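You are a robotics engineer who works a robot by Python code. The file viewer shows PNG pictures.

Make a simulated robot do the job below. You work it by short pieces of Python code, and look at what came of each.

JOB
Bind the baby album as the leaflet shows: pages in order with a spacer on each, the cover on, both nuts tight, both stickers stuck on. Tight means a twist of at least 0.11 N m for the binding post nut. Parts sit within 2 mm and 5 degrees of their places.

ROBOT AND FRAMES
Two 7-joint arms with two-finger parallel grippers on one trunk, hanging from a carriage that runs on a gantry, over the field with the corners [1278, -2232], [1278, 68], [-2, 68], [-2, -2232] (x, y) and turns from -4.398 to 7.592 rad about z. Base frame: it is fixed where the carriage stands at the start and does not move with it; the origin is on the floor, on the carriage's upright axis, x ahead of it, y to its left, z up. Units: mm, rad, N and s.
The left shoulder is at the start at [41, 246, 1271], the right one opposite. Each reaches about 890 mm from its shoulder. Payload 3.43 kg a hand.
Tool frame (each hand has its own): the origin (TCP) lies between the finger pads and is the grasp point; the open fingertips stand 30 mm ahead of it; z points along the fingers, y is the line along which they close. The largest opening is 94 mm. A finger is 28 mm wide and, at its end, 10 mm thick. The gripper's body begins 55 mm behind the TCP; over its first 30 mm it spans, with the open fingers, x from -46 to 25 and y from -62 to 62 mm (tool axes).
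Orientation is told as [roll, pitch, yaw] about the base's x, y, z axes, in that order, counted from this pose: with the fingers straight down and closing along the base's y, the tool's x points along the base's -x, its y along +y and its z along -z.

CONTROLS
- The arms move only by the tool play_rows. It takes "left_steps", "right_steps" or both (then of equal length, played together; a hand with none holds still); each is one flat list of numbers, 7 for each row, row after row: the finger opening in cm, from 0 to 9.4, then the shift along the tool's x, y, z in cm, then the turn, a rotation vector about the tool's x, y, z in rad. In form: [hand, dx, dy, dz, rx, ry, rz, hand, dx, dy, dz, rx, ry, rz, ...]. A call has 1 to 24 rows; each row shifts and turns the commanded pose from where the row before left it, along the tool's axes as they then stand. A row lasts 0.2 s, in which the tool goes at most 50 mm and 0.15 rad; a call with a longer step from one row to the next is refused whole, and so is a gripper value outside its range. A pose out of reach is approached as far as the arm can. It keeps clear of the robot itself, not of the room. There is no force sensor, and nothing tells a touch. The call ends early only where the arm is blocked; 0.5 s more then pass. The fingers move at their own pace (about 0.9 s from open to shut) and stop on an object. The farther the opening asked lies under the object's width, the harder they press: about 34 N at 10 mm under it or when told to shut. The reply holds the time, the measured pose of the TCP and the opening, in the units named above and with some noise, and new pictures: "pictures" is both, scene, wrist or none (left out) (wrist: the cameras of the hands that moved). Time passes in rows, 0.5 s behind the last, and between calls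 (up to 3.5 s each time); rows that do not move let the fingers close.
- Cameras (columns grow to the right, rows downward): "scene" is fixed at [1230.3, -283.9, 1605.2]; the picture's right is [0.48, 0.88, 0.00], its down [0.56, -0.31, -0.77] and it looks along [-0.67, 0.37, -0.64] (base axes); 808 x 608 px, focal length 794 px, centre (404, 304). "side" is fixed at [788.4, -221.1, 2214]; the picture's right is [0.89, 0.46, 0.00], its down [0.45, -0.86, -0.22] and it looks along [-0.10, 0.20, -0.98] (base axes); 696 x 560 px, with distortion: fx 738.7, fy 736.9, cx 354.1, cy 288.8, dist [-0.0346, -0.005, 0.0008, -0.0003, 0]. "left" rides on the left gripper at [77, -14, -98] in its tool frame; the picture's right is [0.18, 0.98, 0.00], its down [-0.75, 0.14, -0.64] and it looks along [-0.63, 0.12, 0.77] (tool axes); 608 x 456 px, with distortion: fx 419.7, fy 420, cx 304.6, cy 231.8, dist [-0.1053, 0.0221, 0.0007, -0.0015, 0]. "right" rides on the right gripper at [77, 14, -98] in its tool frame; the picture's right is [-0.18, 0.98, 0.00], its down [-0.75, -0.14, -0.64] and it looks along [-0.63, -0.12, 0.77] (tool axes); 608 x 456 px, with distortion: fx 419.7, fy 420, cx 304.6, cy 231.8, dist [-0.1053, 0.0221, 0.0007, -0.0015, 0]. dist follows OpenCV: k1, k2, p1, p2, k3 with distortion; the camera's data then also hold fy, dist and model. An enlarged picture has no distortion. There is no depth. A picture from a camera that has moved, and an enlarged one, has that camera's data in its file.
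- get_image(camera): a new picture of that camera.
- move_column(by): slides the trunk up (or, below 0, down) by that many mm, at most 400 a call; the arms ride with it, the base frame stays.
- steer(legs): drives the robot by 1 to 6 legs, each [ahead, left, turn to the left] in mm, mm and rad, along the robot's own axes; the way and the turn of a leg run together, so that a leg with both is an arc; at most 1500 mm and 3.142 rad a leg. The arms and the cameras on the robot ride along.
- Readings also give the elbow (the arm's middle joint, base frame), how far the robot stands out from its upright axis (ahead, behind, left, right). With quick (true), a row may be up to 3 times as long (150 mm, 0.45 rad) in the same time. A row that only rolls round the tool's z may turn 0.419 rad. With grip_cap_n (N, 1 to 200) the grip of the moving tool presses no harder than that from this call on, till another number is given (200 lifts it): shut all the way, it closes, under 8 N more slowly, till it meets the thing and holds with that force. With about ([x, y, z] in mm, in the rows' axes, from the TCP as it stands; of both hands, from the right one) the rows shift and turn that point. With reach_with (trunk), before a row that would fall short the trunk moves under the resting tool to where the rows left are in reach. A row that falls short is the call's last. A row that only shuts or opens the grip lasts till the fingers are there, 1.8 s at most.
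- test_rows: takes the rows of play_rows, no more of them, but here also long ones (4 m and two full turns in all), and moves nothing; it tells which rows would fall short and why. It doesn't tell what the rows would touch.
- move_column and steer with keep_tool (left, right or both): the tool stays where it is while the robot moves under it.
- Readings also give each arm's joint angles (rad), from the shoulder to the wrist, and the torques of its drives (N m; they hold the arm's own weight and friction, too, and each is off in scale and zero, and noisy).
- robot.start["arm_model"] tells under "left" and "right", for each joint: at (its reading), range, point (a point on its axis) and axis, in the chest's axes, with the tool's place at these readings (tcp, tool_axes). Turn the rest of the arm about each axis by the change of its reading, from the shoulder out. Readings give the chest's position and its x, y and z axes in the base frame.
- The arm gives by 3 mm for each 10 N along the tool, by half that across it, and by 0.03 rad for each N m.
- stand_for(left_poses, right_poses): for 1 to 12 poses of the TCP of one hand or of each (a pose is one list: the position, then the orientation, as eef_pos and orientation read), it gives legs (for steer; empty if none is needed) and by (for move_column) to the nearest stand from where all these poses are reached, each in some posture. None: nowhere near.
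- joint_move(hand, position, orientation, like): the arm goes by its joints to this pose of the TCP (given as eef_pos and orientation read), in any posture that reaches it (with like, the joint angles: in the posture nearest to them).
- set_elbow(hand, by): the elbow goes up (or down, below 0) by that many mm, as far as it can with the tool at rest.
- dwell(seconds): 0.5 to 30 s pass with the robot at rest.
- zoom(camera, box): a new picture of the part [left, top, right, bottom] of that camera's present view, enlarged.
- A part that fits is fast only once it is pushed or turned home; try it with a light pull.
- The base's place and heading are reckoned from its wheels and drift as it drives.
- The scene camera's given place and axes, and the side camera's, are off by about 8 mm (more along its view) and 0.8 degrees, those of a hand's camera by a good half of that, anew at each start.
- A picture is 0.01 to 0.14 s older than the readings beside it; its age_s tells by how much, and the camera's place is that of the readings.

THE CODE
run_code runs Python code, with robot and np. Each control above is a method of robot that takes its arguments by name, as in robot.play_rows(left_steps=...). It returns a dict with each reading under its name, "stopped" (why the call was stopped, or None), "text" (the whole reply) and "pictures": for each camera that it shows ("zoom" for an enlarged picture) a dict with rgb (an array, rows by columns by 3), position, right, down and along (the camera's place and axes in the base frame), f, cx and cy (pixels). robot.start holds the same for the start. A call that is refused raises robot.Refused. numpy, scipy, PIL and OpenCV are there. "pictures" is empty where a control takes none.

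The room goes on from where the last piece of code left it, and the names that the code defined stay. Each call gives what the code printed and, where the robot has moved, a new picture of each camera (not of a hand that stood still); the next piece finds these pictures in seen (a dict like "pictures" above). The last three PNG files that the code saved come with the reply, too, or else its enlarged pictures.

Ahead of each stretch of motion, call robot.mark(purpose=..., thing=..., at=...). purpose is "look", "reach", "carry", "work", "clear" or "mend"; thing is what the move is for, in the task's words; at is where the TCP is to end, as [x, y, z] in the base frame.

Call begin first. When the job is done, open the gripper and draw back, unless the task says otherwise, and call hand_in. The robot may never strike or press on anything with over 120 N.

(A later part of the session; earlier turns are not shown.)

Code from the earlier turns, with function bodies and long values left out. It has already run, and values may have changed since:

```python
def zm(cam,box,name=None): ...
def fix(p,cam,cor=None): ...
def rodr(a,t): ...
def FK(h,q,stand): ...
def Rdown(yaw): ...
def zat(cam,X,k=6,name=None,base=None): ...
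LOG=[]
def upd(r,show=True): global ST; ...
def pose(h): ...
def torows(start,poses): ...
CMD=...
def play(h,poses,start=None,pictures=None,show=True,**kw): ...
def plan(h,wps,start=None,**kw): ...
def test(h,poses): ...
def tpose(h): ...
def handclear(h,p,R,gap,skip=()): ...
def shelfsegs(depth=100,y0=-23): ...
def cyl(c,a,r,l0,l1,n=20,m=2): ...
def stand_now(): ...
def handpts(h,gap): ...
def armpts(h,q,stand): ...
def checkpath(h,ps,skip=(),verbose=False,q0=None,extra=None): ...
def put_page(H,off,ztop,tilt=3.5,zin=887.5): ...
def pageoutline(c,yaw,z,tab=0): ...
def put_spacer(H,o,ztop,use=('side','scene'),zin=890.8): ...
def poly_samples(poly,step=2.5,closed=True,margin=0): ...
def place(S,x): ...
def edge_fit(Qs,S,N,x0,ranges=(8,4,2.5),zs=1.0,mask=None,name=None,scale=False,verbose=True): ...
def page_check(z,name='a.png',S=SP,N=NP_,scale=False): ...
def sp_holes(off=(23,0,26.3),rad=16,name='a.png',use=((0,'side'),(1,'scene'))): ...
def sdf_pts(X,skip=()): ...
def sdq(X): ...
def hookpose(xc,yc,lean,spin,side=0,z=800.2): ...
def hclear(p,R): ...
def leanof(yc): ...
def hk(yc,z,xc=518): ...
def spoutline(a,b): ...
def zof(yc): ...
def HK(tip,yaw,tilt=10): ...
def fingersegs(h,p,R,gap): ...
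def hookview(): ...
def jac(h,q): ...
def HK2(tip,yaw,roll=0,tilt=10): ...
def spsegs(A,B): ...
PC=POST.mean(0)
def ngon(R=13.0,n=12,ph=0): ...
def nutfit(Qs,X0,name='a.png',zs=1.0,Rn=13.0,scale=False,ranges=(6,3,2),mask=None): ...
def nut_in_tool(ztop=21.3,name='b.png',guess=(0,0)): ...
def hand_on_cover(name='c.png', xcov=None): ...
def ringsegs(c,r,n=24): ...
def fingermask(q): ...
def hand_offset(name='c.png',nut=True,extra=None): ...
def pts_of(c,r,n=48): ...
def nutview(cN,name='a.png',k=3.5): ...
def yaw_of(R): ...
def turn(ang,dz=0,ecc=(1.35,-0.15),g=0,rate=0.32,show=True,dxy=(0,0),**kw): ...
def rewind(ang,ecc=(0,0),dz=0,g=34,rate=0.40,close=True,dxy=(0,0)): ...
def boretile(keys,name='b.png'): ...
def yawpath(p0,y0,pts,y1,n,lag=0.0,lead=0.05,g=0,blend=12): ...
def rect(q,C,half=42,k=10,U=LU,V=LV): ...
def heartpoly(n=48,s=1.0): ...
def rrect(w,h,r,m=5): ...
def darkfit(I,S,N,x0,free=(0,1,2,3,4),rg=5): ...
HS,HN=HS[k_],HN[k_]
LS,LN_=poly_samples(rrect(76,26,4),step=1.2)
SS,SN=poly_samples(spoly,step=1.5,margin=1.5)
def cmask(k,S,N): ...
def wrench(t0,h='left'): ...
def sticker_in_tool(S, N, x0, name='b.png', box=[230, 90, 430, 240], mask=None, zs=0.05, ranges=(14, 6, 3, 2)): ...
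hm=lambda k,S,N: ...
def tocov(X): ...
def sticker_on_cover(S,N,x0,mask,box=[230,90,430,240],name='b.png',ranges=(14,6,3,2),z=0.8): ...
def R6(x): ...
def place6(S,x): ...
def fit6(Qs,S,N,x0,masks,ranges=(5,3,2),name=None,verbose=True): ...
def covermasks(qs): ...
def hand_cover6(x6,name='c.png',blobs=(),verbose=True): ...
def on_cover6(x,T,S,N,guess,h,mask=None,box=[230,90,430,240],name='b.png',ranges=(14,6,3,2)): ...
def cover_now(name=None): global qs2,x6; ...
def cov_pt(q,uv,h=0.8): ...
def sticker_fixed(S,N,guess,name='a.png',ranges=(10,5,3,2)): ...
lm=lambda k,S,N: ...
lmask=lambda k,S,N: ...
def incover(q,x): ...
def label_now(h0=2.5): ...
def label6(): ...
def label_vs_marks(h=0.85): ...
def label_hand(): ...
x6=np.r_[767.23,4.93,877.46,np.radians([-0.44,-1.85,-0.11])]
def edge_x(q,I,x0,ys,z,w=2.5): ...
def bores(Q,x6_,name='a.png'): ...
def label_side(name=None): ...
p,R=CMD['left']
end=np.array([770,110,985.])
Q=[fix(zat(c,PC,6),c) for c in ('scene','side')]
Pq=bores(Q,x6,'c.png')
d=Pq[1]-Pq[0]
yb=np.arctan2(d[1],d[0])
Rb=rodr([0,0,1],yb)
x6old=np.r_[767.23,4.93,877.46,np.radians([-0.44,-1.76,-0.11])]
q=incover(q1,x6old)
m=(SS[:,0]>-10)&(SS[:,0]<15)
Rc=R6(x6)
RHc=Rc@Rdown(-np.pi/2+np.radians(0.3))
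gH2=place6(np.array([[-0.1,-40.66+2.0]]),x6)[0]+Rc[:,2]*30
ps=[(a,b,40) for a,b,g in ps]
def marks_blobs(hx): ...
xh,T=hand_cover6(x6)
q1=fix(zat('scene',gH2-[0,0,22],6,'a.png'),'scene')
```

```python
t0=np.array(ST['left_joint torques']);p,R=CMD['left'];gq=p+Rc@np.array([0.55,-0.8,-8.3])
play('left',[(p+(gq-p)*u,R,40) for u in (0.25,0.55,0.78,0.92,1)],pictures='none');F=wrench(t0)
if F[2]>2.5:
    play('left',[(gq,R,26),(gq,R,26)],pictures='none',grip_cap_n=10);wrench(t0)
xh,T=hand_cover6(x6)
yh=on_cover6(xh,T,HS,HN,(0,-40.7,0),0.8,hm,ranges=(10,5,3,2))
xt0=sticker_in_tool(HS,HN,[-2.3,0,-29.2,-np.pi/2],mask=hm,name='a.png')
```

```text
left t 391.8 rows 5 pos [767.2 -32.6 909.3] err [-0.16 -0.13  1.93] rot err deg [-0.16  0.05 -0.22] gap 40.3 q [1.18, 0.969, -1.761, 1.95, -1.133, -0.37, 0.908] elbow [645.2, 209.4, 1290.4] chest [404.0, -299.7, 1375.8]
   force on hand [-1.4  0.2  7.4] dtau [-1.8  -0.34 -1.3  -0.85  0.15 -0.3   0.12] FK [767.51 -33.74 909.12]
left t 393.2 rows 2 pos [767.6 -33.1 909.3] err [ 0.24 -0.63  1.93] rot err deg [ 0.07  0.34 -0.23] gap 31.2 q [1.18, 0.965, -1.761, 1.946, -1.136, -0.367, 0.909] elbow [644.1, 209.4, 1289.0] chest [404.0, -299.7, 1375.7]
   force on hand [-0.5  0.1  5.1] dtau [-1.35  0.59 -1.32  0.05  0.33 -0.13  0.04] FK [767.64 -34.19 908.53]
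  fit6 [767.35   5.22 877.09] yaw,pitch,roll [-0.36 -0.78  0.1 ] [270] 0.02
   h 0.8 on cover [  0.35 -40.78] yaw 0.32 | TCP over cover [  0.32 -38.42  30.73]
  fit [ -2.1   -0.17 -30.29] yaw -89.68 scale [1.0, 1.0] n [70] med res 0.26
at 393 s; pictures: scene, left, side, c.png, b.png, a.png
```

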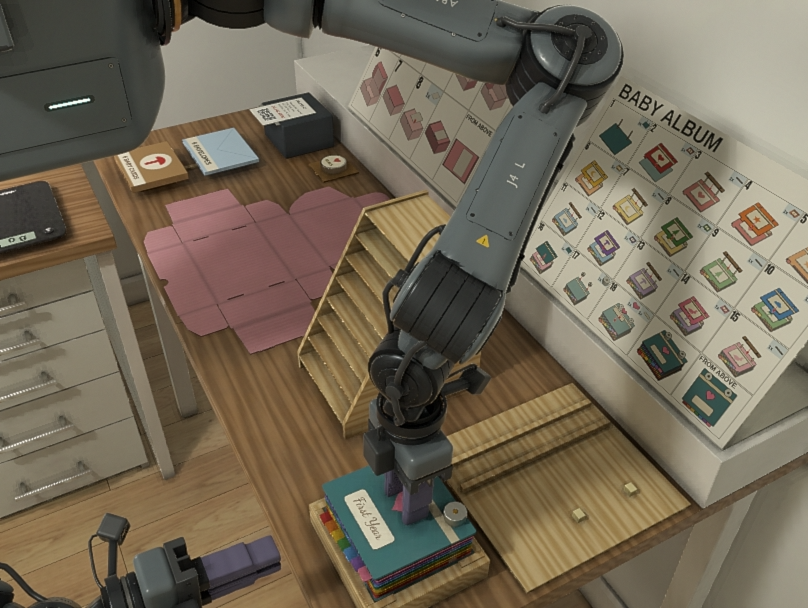

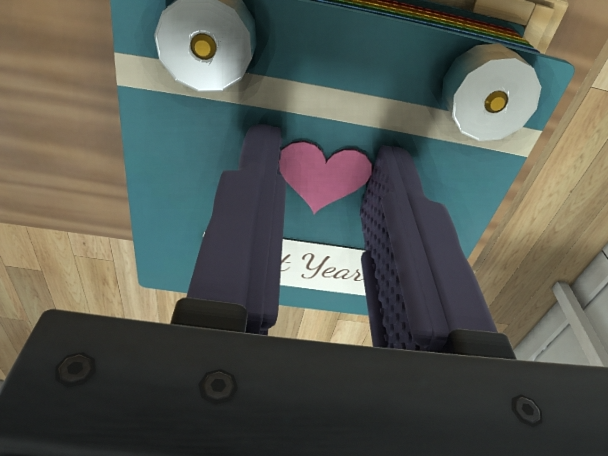

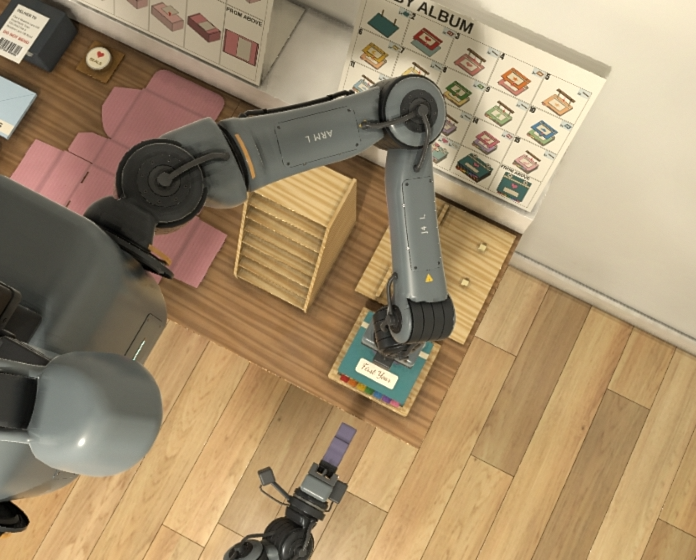

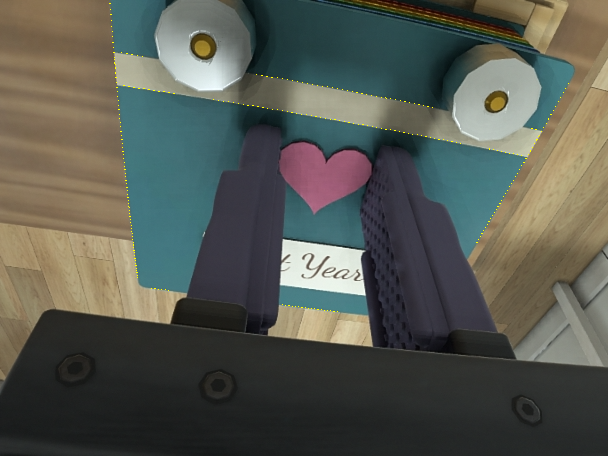

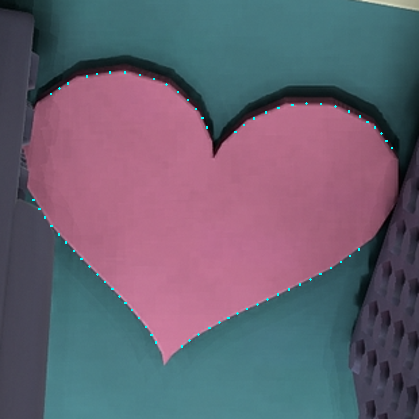

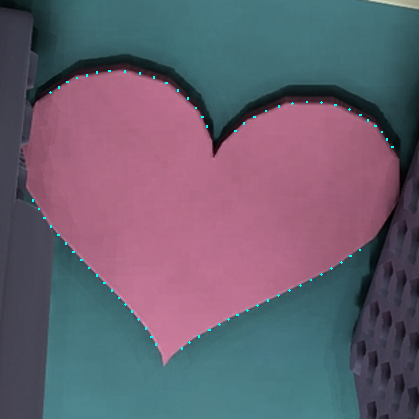

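```python
p,R=CMD['left']
play('left',[(p+Rc@np.array(d),R,26) for d in ([0,0,1.5],[0,0,4],[0,-0.5,9],[-0.1,-1.5,16],[-0.2,-2.5,21])],pictures='none');wrench(t0)
xt1=sticker_in_tool(HS,HN,np.r_[xt0[:2],-30.0,xt0[3]],mask=hm,name='b.png')
q1=fix(zat('scene',gH2-[0,0,18],6,'a.png'),'scene')
```

```text
left t 394.7 rows 5 pos [767.8 -34.5 928.2] err [ 0.69 -0.17 -0.24] rot err deg [-0.1   0.28 -0.17] gap 31.2 q [1.21, 0.981, -1.738, 1.991, -1.187, -0.349, 0.949] elbow [641.1, 210.3, 1295.7] chest [404.0, -299.9, 1375.6]
   force on hand [ 1.   0.1 -1.4] dtau [-0.02 -0.11  0.02  0.47 -0.17  0.15  0.03] FK [768.02 -35.58 928.77]
  fit [ -1.92  -0.14 -30.  ] yaw -89.6 scale [1.0, 1.0] n [63] med res 0.33
at 395 s; pictures: scene, left, side, b.png, a.png
```

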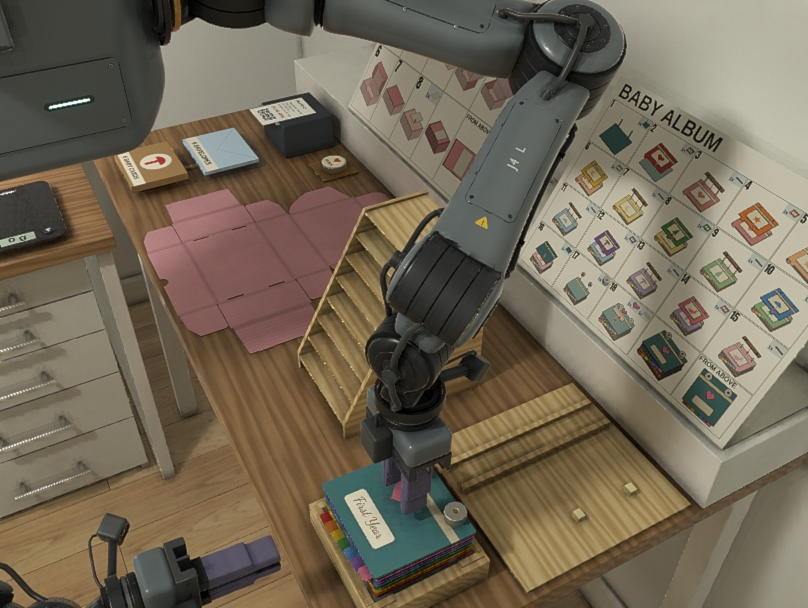

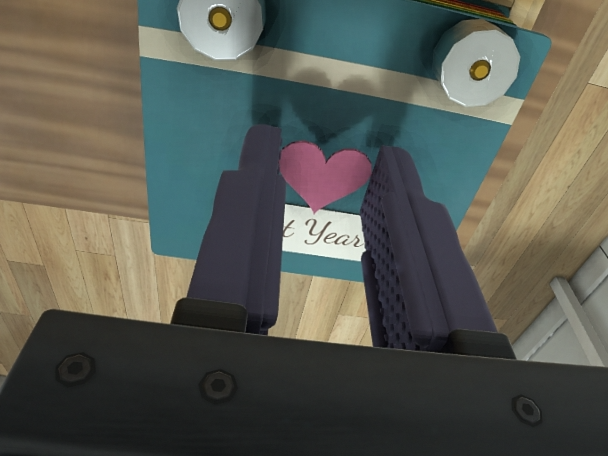

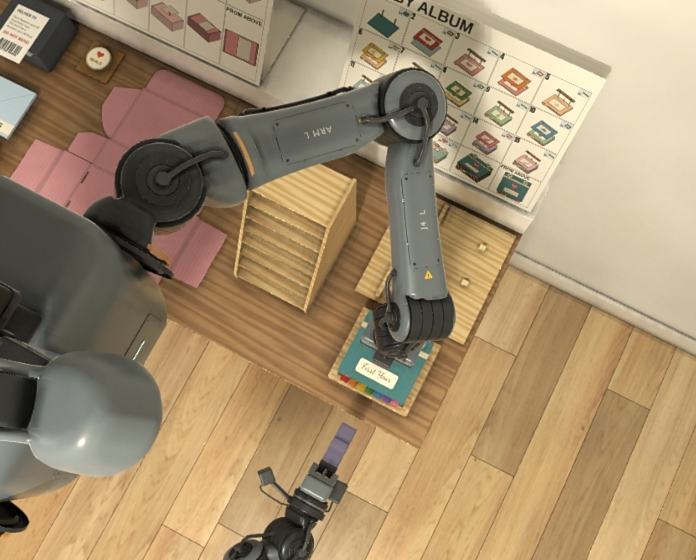

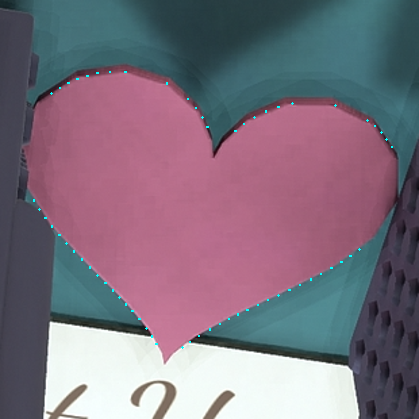

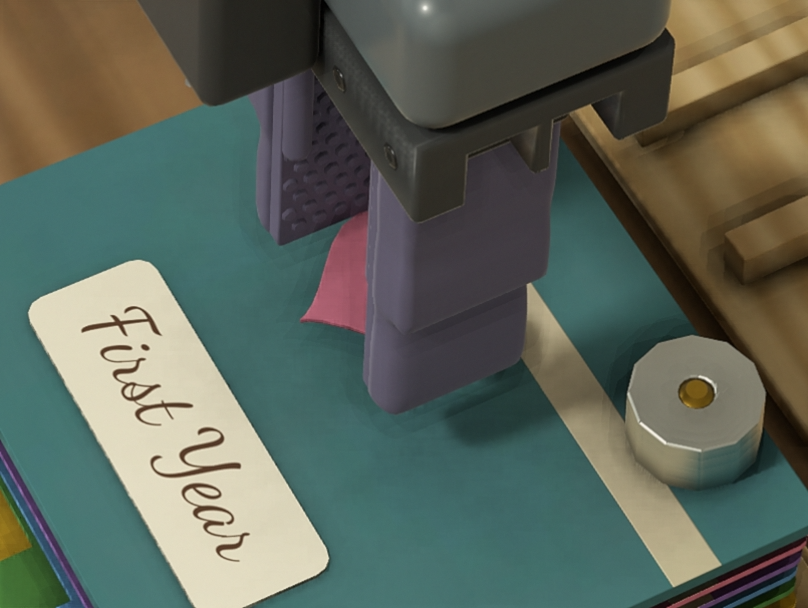

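```python
def tcp_cover():
    xh,T=hand_cover6(x6,verbose=False);Rc_=R6(xh);c=Rc_.T@(T[0]-xh[:3]);print('   TCP over cover',c,'CMD-based',Rc.T@(CMD['left'][0]-x6[:3]),'pitch',np.degrees(xh[4]).round(2));return c,xh,T
c,xh,T=tcp_cover()
goal=np.array([0.2,-42.5,30.6+2.2]);p,R=CMD['left'];R2=rodr(Rc[:,2],np.radians(-0.3))@R
gq=p+Rc@(goal-c)
play('left',[(p+(gq-p)*np.array([min(1,1.4*u),min(1,1.4*u),u]),R2,26) for u in (0.2,0.5,0.76,0.93,1)],pictures='none')
c,xh,T=tcp_cover()
yh=on_cover6(xh,T,HS,HN,(0.2,-44.8,0),c[2]-30.73+0.8,hm,ranges=(10,5,3,2))
q1=fix(zat('scene',gH2-[0,0,22],6,'a.png'),'scene')
```

```text
TCP over cover [ -0.44 -41.41  49.93] CMD-based [  0.26 -42.17  49.7 ] pitch -1.6
left t 395.9 rows 5 pos [766.6 -34.5 910.8] err [-1.17  1.44 -0.56] rot err deg [-0.1   0.29  0.13] gap 31.2 q [1.176, 0.963, -1.749, 1.953, -1.148, -0.367, 0.922] elbow [647.3, 208.6, 1287.3] chest [403.9, -299.8, 1375.7]
   TCP over cover [ -0.48 -42.2   33.1 ] CMD-based [  0.9  -43.26  32.57] pitch -1.61
   h 3.174647807283498 on cover [ -0.47 -44.2 ] yaw 0.39 | TCP over cover [ -0.48 -42.2   33.1 ]
at 396 s; pictures: scene, left, side, c.png, b.png, a.png
```

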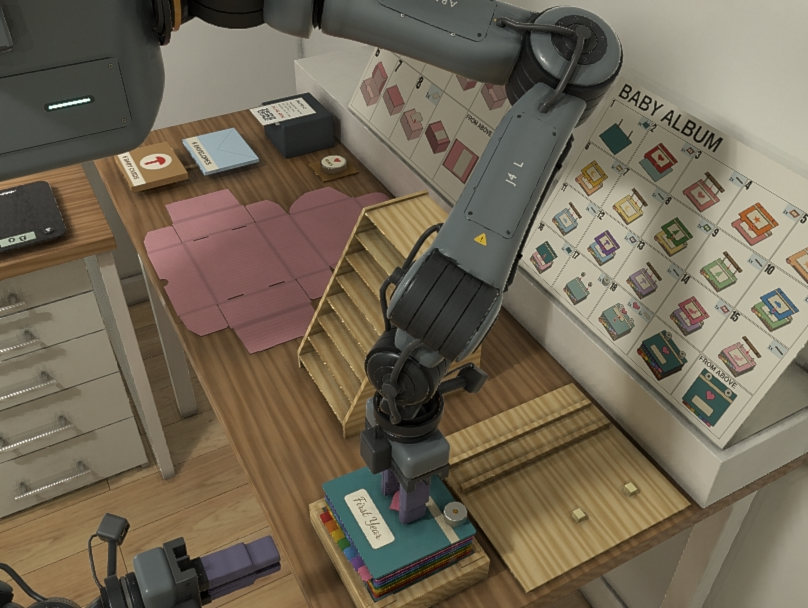

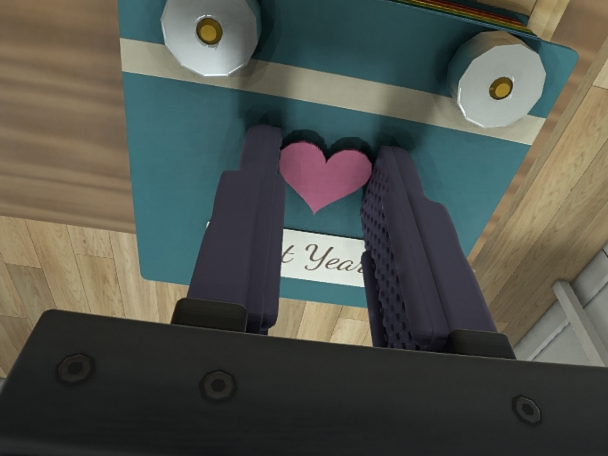

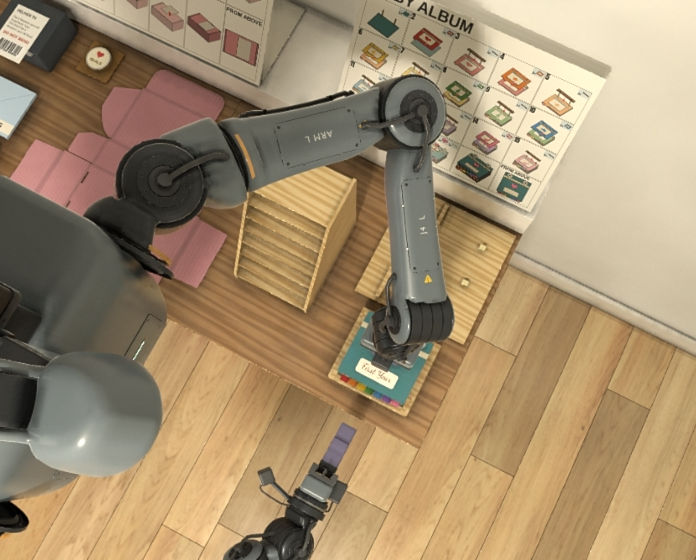

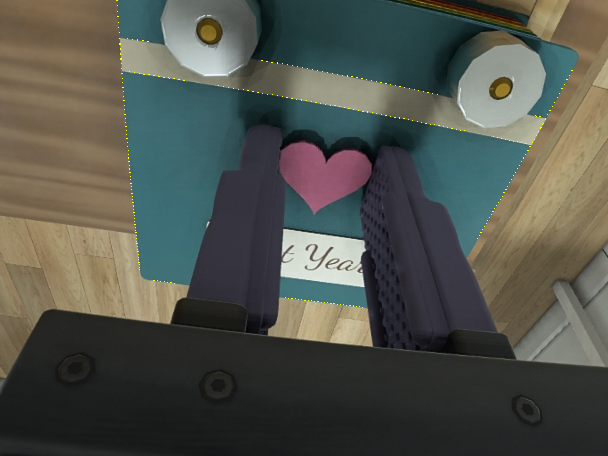

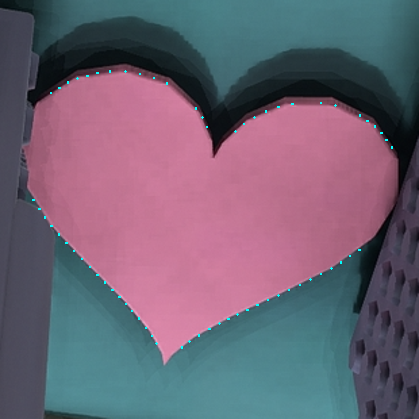

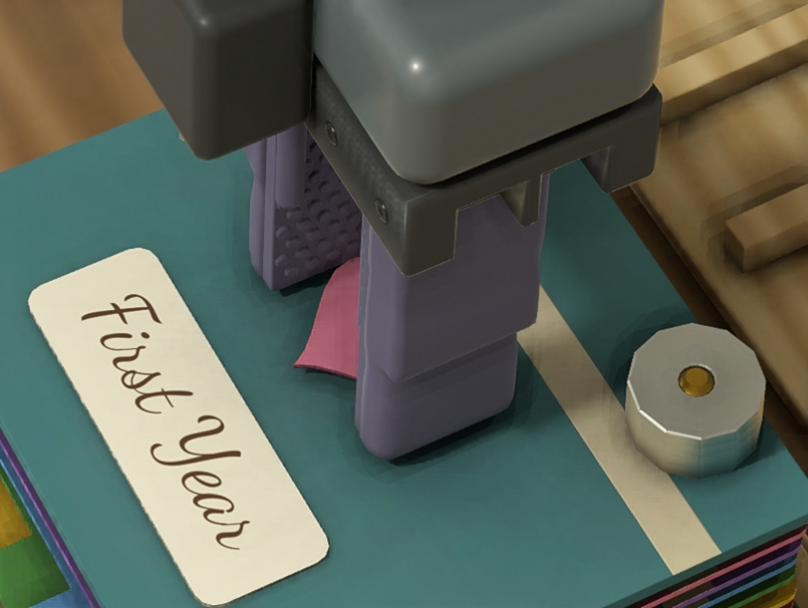

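```python
for i in range(2):
    c,xh,T=tcp_cover(); y=on_cover6(xh,T,HS,HN,(0,-44.8,0),0.8+2.4,hm)
print(tpose('left')[0],CMD['left'][0], Rc)
```

```text
TCP over cover [ -0.5  -42.21  33.1 ] CMD-based [  0.9  -43.26  32.57] pitch -1.6
   h 3.2 on cover [ -0.48 -44.18] yaw 0.39 | TCP over cover [ -0.5  -42.21  33.1 ]
   TCP over cover [ -0.5 -42.2  33.1] CMD-based [  0.9  -43.26  32.57] pitch -1.6
   h 3.2 on cover [ -0.48 -44.18] yaw 0.41 | TCP over cover [ -0.5 -42.2  33.1]
[767.18 -35.22 911.08] [767.77 -35.94 911.36] [[ 1.    0.01 -0.  ]
 [-0.01  1.    0.03]
 [ 0.   -0.03  1.  ]]
at 396 s; pictures: c.png, b.png
```

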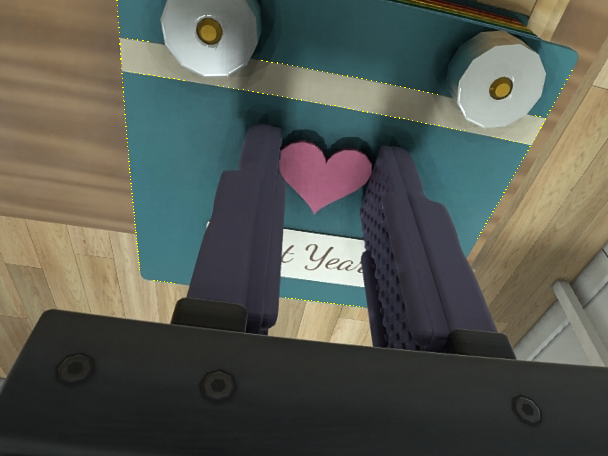

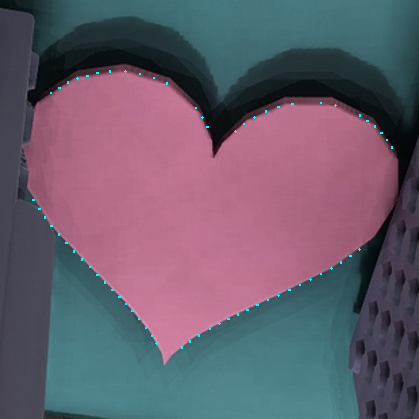

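```python
p,R=CMD['left']; t0=np.array(ST['left_joint torques'])
p1=p+Rc@[0.55,-0.5,-0.8]; p2=p+Rc@[0.55,-0.5,-3.2]
robot.mark(purpose='mend',thing='heart sticker',at=[float(a) for a in p2])
r=play('left',[(p1,R,26),(p2,R,26),(p2,R,26)],pictures='none',grip_cap_n=10)
wrench(t0)
c,xh,T=tcp_cover(); y=on_cover6(xh,T,HS,HN,(0,-44.8,0),0.8,hm)
```

```text
left t 396.6 rows 3 pos [768.6 -37.3 909.2] err [ 0.28 -0.76  1.03] rot err deg [-0.1   0.29  0.13] gap 31.2 q [1.173, 0.956, -1.749, 1.944, -1.143, -0.368, 0.916] elbow [644.7, 205.3, 1283.9] chest [403.9, -299.8, 1375.7]
   force on hand [-0.6  0.   2.8] dtau [-0.43 -0.12 -0.75 -0.06  0.11 -0.17  0.05] FK [768.51 -38.57 909.  ]
   TCP over cover [  0.96 -42.56  30.9 ] CMD-based [  1.45 -43.76  29.37] pitch -0.87
   h 0.8 on cover [  0.96 -45.05] yaw 0.3 | TCP over cover [  0.96 -42.56  30.9 ]
at 397 s; pictures: scene, side, c.png, b.png
```

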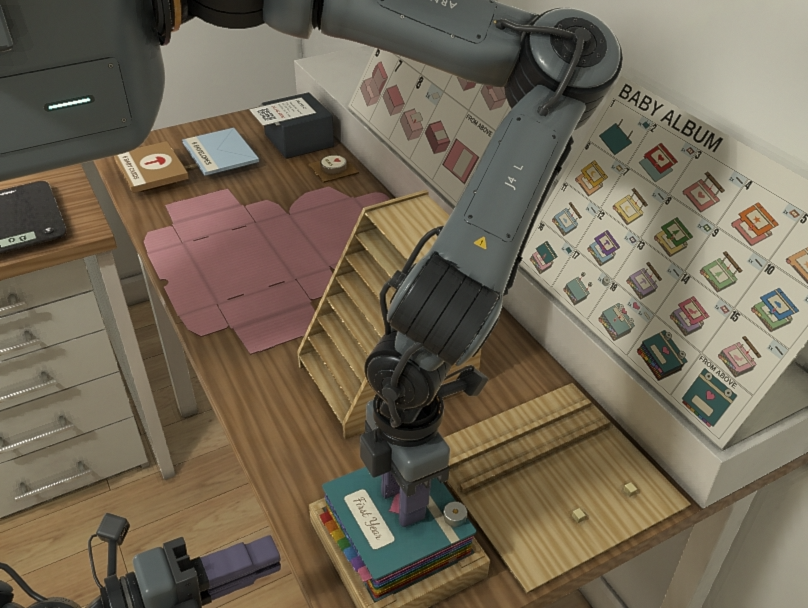

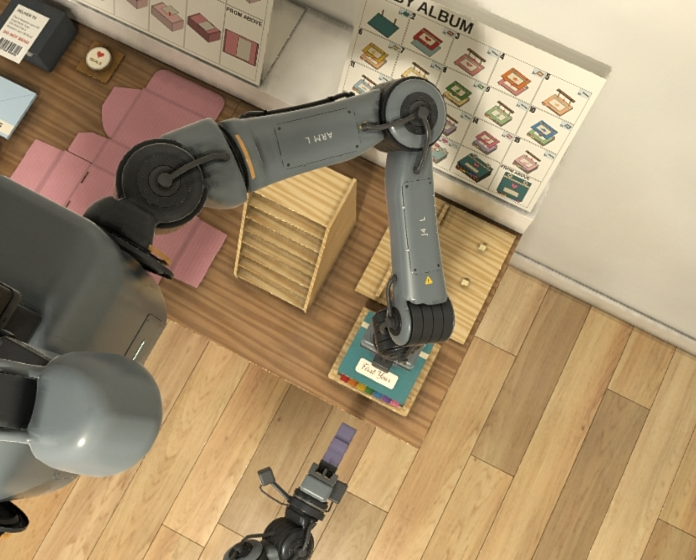

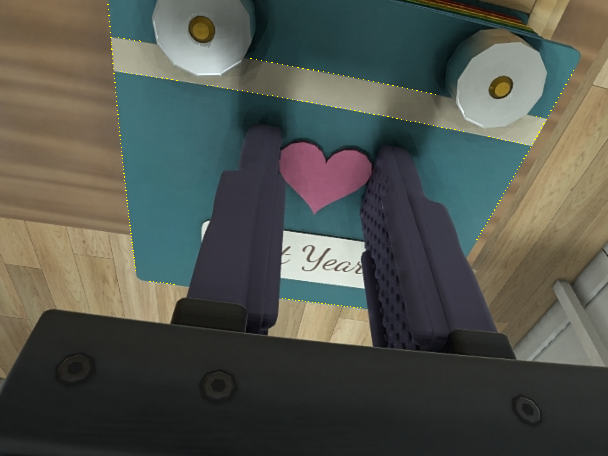

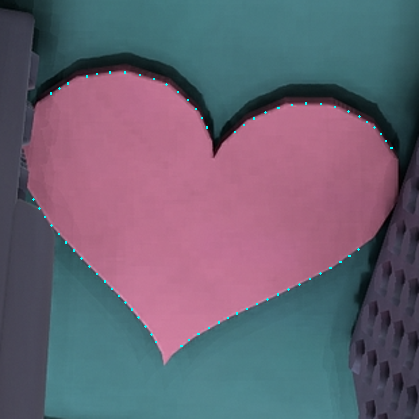

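```python
p,R=CMD['left']
up=p+Rc@[-0.5,-1.0,8.0]
robot.mark(purpose='work',thing='heart sticker',at=[float(a) for a in up])
r=play('left',[(p,R,38),(p,R,38),(p+Rc@[0,0,3],R,38),(up,R,38),(up,R,38),(up,R,0)],pictures='none',grip_cap_n=20)
t0=np.array(ST['left_joint torques'])
c,xh,T=tcp_cover()
```

```text
left t 399.7 rows 6 pos [766.6 -37.3 916. ] err [-1.2  -0.01 -0.2 ] rot err deg [-0.27  0.01 -0.49] gap 0.1 q [1.18, 0.97, -1.742, 1.969, -1.155, -0.37, 0.92] elbow [648.0, 209.4, 1288.8] chest [404.0, -299.9, 1375.7]
   TCP over cover [ -0.41 -43.24  37.55] CMD-based [  0.95 -44.76  37.37] pitch -1.68
at 400 s; pictures: scene, left, side, c.png
```

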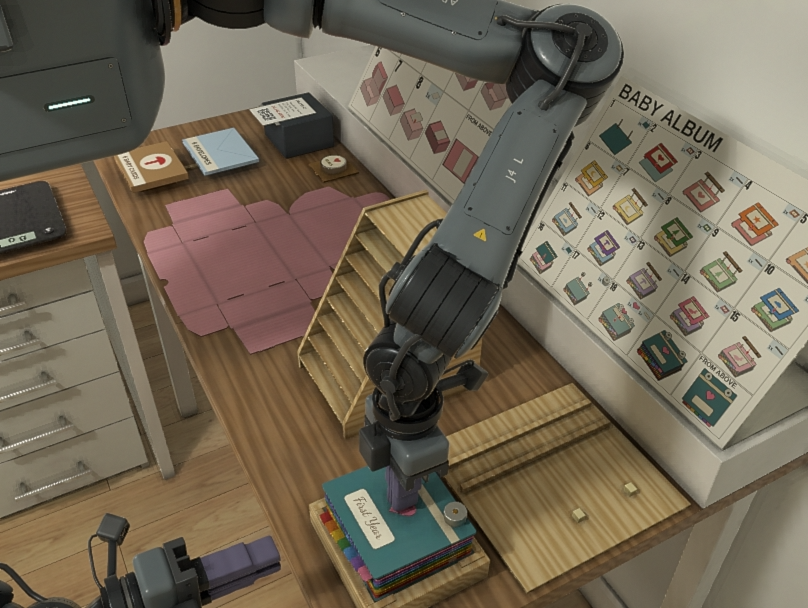

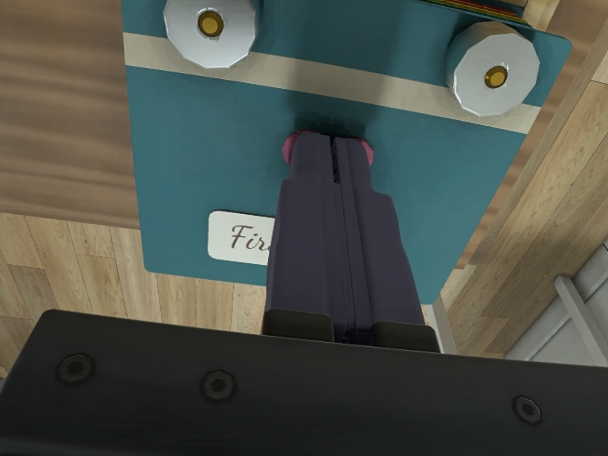

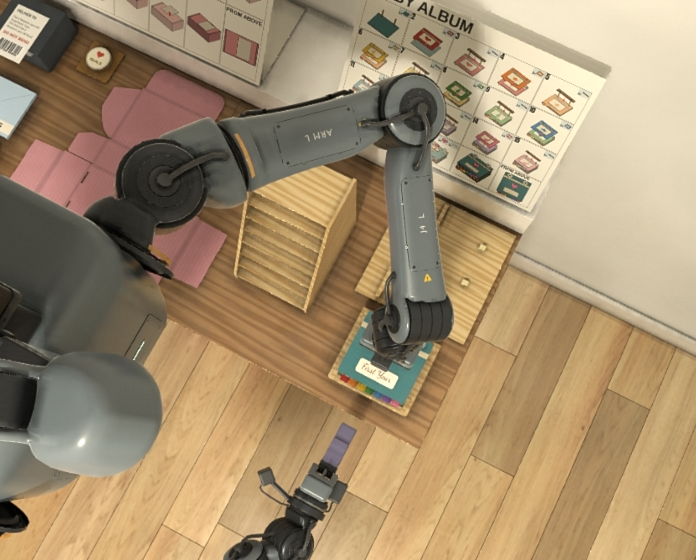

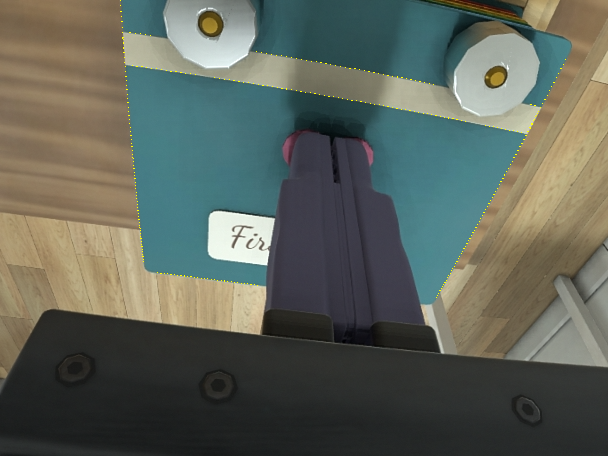

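```python
p,R=CMD['left']
dn=p+Rc@[0.3,0,-13.0]
robot.mark(purpose='work',thing='heart sticker',at=[float(a) for a in dn])
r=play('left',[(p+Rc@[0.3,0,-5],R,0),(p+Rc@[0.3,0,-9.5],R,0),(dn,R,0),(dn,R,0),(dn,R,0),(dn,R,0)],pictures='none')
wrench(t0)
c,xh,T=tcp_cover()
```

```text
left t 401.0 rows 6 pos [766.7 -37.9 910.2] err [-1.42 -0.21  6.99] rot err deg [-0.21  0.06 -0.2 ] gap 0.1 q [1.168, 0.96, -1.744, 1.951, -1.143, -0.375, 0.913] elbow [646.5, 209.0, 1286.2] chest [403.9, -299.6, 1375.8]
   force on hand [-5.8 -1.7 15.2] dtau [-2.39  0.76 -1.94 -3.35  0.48 -1.2   0.06] FK [767.35 -38.6  909.55]
   TCP over cover [ -0.4  -43.83  31.47] CMD-based [  1.25 -44.76  24.37] pitch -1.6
at 401 s; pictures: scene, left, side, c.png
```

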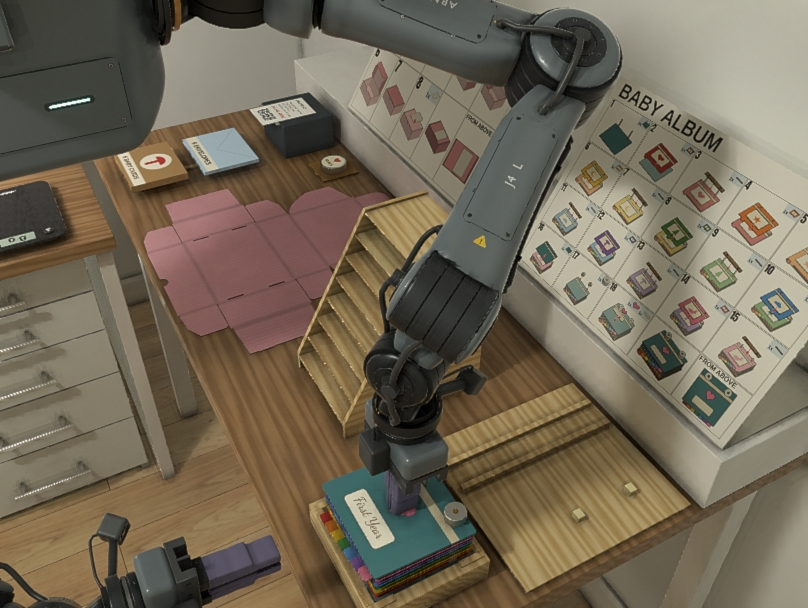

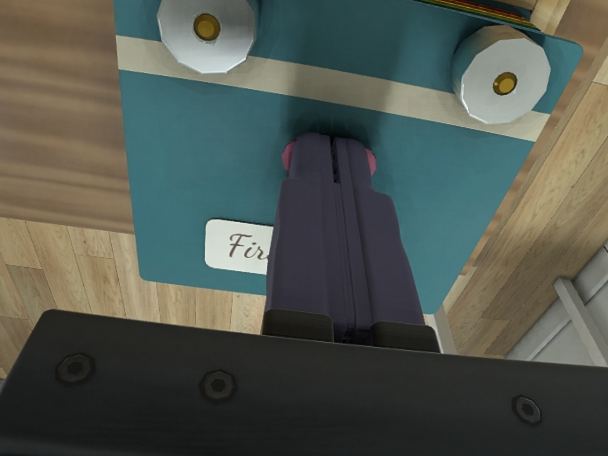

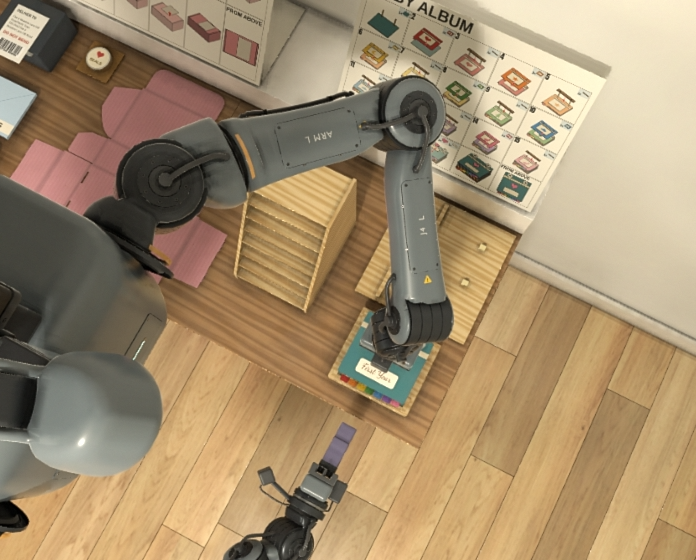

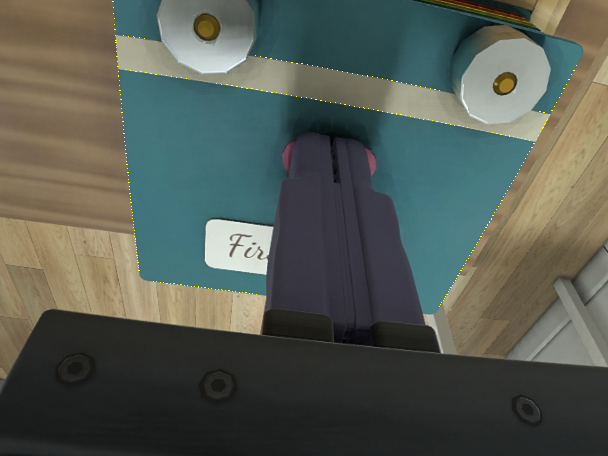

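```python
p,R=CMD['left']
e1=p+Rc@[-1.2,0.4,5.6]; e2=p+Rc@[-3.6,0.4,5.6]
robot.mark(purpose='work',thing='heart sticker',at=[float(a) for a in e2])
q0=zm('left',[240,90,420,225])
r=play('left',[(e1,R,0),(e1,R,0),(e2,R,0)],pictures='none')
wrench(t0)
c,xh,T=tcp_cover()
q1=zm('left',[240,90,420,225])
from PIL import Image
Image.fromarray(np.concatenate([q0['rgb'],q1['rgb']],1)).save('d.png')
```

```text
left t 402.0 rows 3 pos [765.8 -36.  910. ] err [1.28 1.09 1.22] rot err deg [-0.16 -0.11  0.03] gap 0.0 q [1.164, 0.969, -1.744, 1.965, -1.143, -0.387, 0.922] elbow [643.5, 208.5, 1285.2] chest [404.2, -299.8, 1375.6]
   force on hand [ 2.1 -0.7  1.8] dtau [-2.02  0.92 -1.04  0.39 -0.38  0.22  0.03] FK [764.05 -37.28 909.69]
   TCP over cover [ -3.11 -43.27  31.68] CMD-based [ -2.35 -44.36  29.97] pitch -1.72
at 402 s; pictures: scene, side, c.png, d.png
```

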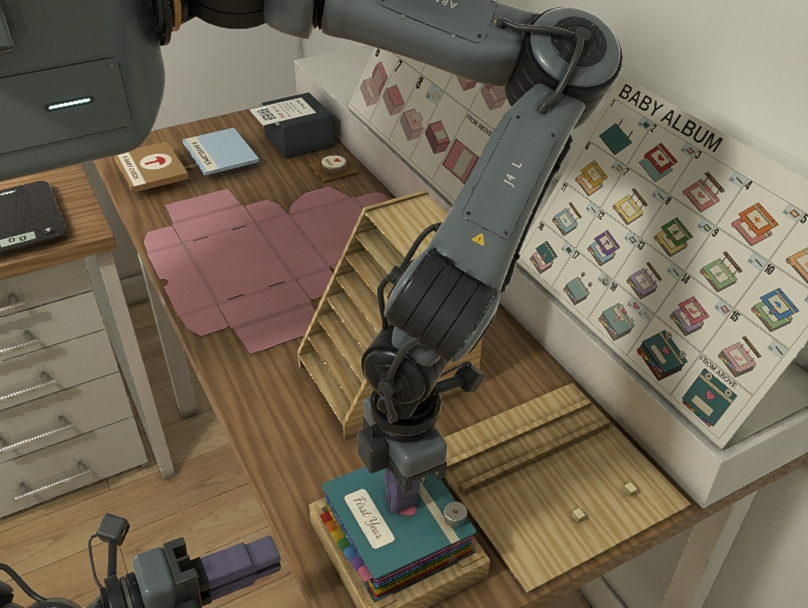

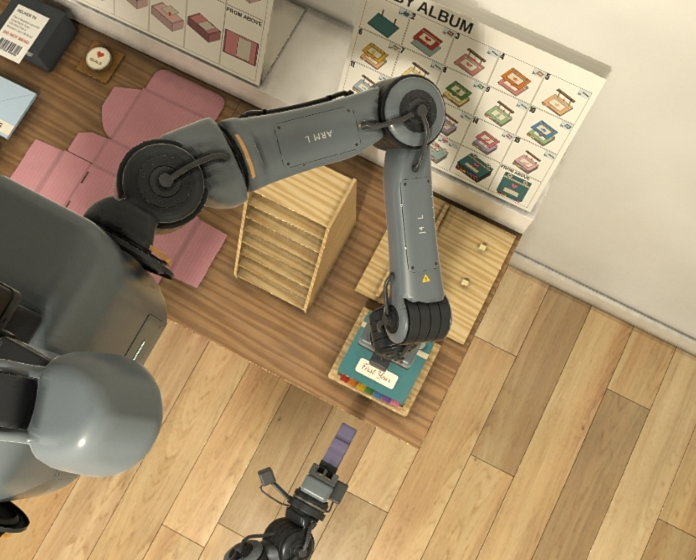

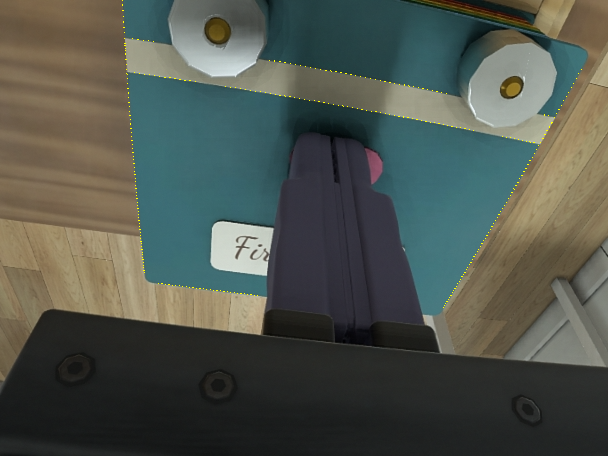

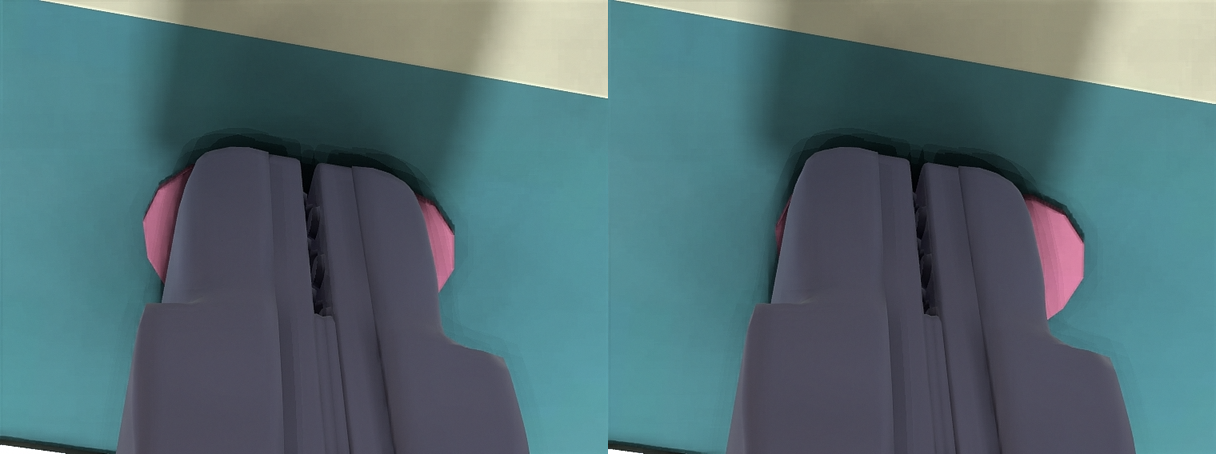

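```python
p,R=CMD['left']
u1=p+Rc@[0,0,12]; u2=p+Rc@[1,-4,32]
robot.mark(purpose='clear',thing='heart sticker',at=[float(a) for a in u2])
r=play('left',[(p+Rc@[0,0,4],R,0),(u1,R,0),((u1+u2)/2,R,90),(u2,R,90),(u2,R,90),(u2,R,90)],pictures='none',grip_cap_n=200)
c,xh,T=tcp_cover()
y=on_cover6(xh,T,HS,HN,(0.9,-45,0),0.8,None,box=[220,40,420,200],name='b.png')
y=on_cover6(xh,T,LS,LN_,(-1,-84,0),0.8,None,box=[190,120,440,310],name='a.png')
```

```text
left t 403.5 rows 6 pos [762.8 -36.1 939.6] err [-2.63  4.03 -1.29] rot err deg [-0.04 -0.11 -0.03] gap 89.7 q [1.211, 0.991, -1.71, 2.035, -1.223, -0.356, 0.983] elbow [643.7, 215.7, 1296.2] chest [403.9, -299.8, 1375.7]
   TCP over cover [ -4.08 -45.09  62.51] CMD-based [ -1.35 -48.36  61.97] pitch -1.67
   h 0.8 on cover [  0.88 -44.28] yaw 0.22 | TCP over cover [ -4.08 -45.09  62.51]
   h 0.8 on cover [ -1.22 -84.46] yaw 0.14 | TCP over cover [ -4.08 -45.09  62.51]
at 403 s; pictures: scene, left, side, c.png, b.png, a.png
```

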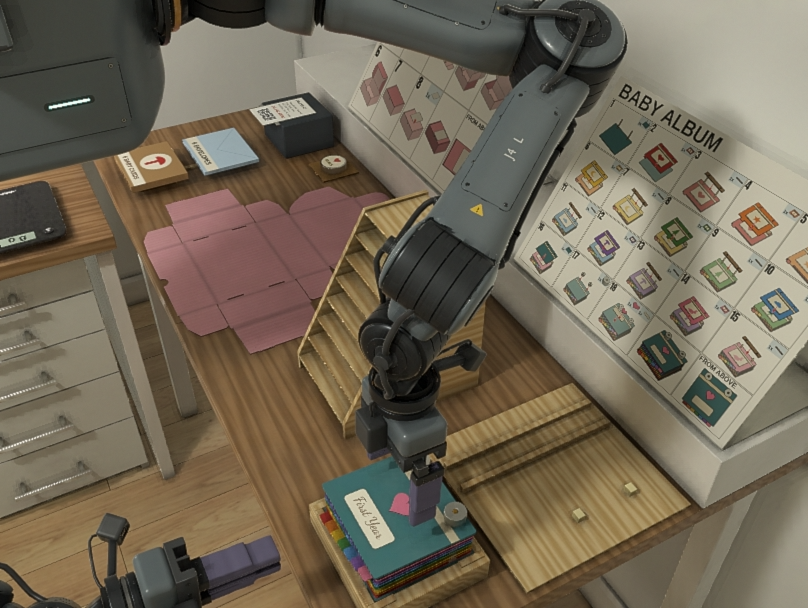

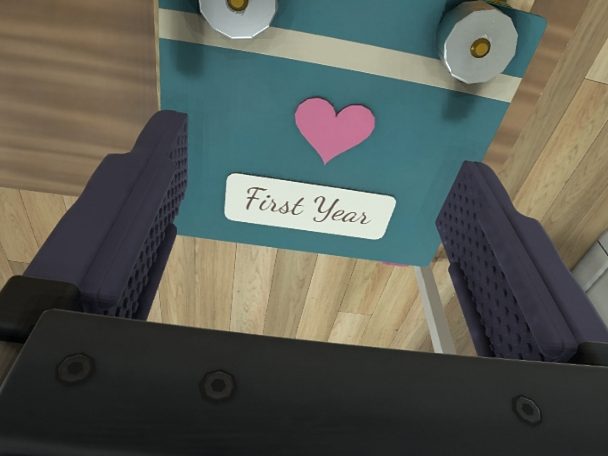

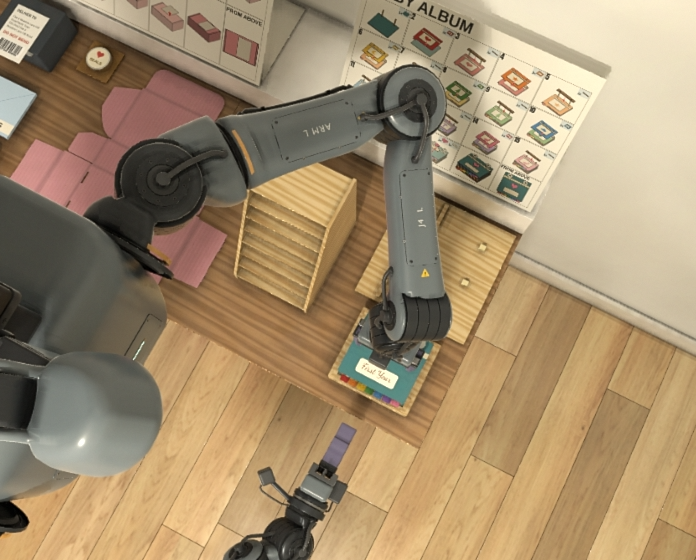

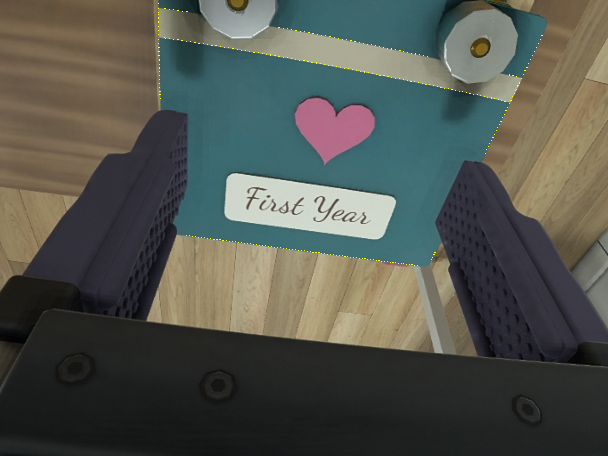

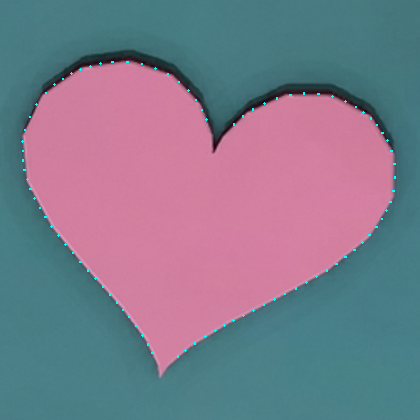

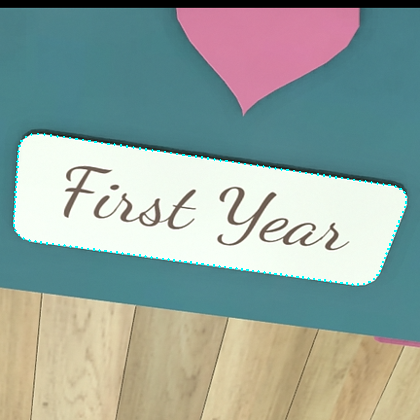

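```python
print(pose('right'),ST['right_finger_gap'], pose('left'))
```

```text
(array([ 765.7, -214. ,  896.7]), array([[-1.  , -0.  ,  0.01],
       [ 0.01,  0.08,  1.  ],
       [-0.  ,  1.  , -0.08]])) 5.8 (array([762.8, -36.1, 939.6]), array([[ 0.01,  1.  ,  0.  ],
       [ 1.  , -0.01, -0.03],
       [-0.03,  0.  , -1.  ]]))
at 403 s; pictures: none, as the robot has not moved
```

```python
pl=plan('left',[((768,0,985),None,90),((770,110,1010),None,90)],v=40,blend=40)
pr0,Rr=CMD['right']
pr=plan('right',[(pr0+[0,-25,10],None,60)],n=len(pl))
checkpath('left',pl); checkpath('right',pr)
RL=np.array(torows(CMD['left'],pl)); RR=np.array(torows(CMD['right'],pr))
RR[:,0]=6.0
print(RL.round(2),RR.round(2))
print(robot.test_rows(left_steps=[float(x) for x in RL.ravel()],right_steps=[float(x) for x in RR.ravel()])['text'])
```

```text
margin 0.17 q end [ 1.35  1.37 -1.65  2.01 -1.3  -0.14  0.61] {'tips': (28.6, 'nutB', 0), 'fingers': (58.7, 'nutB', 0), 'body': (110.1, 'nutB', 0), 'flange': (154.1, 'wallR13', 3), 'camera': (142.3, 'wallR13', 0), 'bracket': (157.3, 'wallR13', 0), 'j6': (176.1, 'wallR13', 0), 'j5': (231.3, 'wallR13', 0), 'fore': (184.0, 'wall', 6), 'elbow': (167.9, 'wall', 6)}
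margin 0.54 q end [ 0.85  0.48 -2.    1.41  0.4   0.58  2.46] {'tips': (66.6, 'album', 0), 'fingers': (97.8, 'table', 0), 'body': (125.6, 'table', 0), 'flange': (177.0, 'table', 0), 'camera': (177.1, 'table', 0), 'bracket': (198.0, 'table', 0), 'j6': (222.8, 'table', 0), 'j5': (290.0, 'table', 0), 'fore': (321.5, 'table', 0), 'elbow': (540.6, 'album', 0)}
[[ 9.    0.53  0.03 -0.62  0.   -0.    0.  ]
 [ 9.    1.61  0.09 -1.81  0.    0.    0.  ]
 [ 9.    2.81  0.1  -1.92  0.    0.    0.  ]
 [ 9.    3.24  0.06 -1.3   0.    0.    0.  ]
 [ 9.    3.45  0.04 -0.9   0.    0.    0.  ]
 [ 9.    2.36  0.03 -0.61  0.    0.    0.  ]
 [ 9.    0.79  0.01 -0.2   0.    0.    0.  ]] [[ 6.   -0.    0.03 -0.1   0.    0.   -0.  ]
 [ 6.   -0.    0.1  -0.31  0.    0.    0.  ]
 [ 6.   -0.01  0.17 -0.52  0.    0.    0.  ]
 [ 6.   -0.01  0.21 -0.68  0.    0.    0.  ]
 [ 6.   -0.01  0.17 -0.52  0.    0.    0.  ]
 [ 6.   -0.    0.1  -0.31  0.    0.    0.  ]
 [ 6.   -0.    0.03 -0.1   0.    0.    0.  ]]
every row is in reach
at 403 s; pictures: scene, side
```

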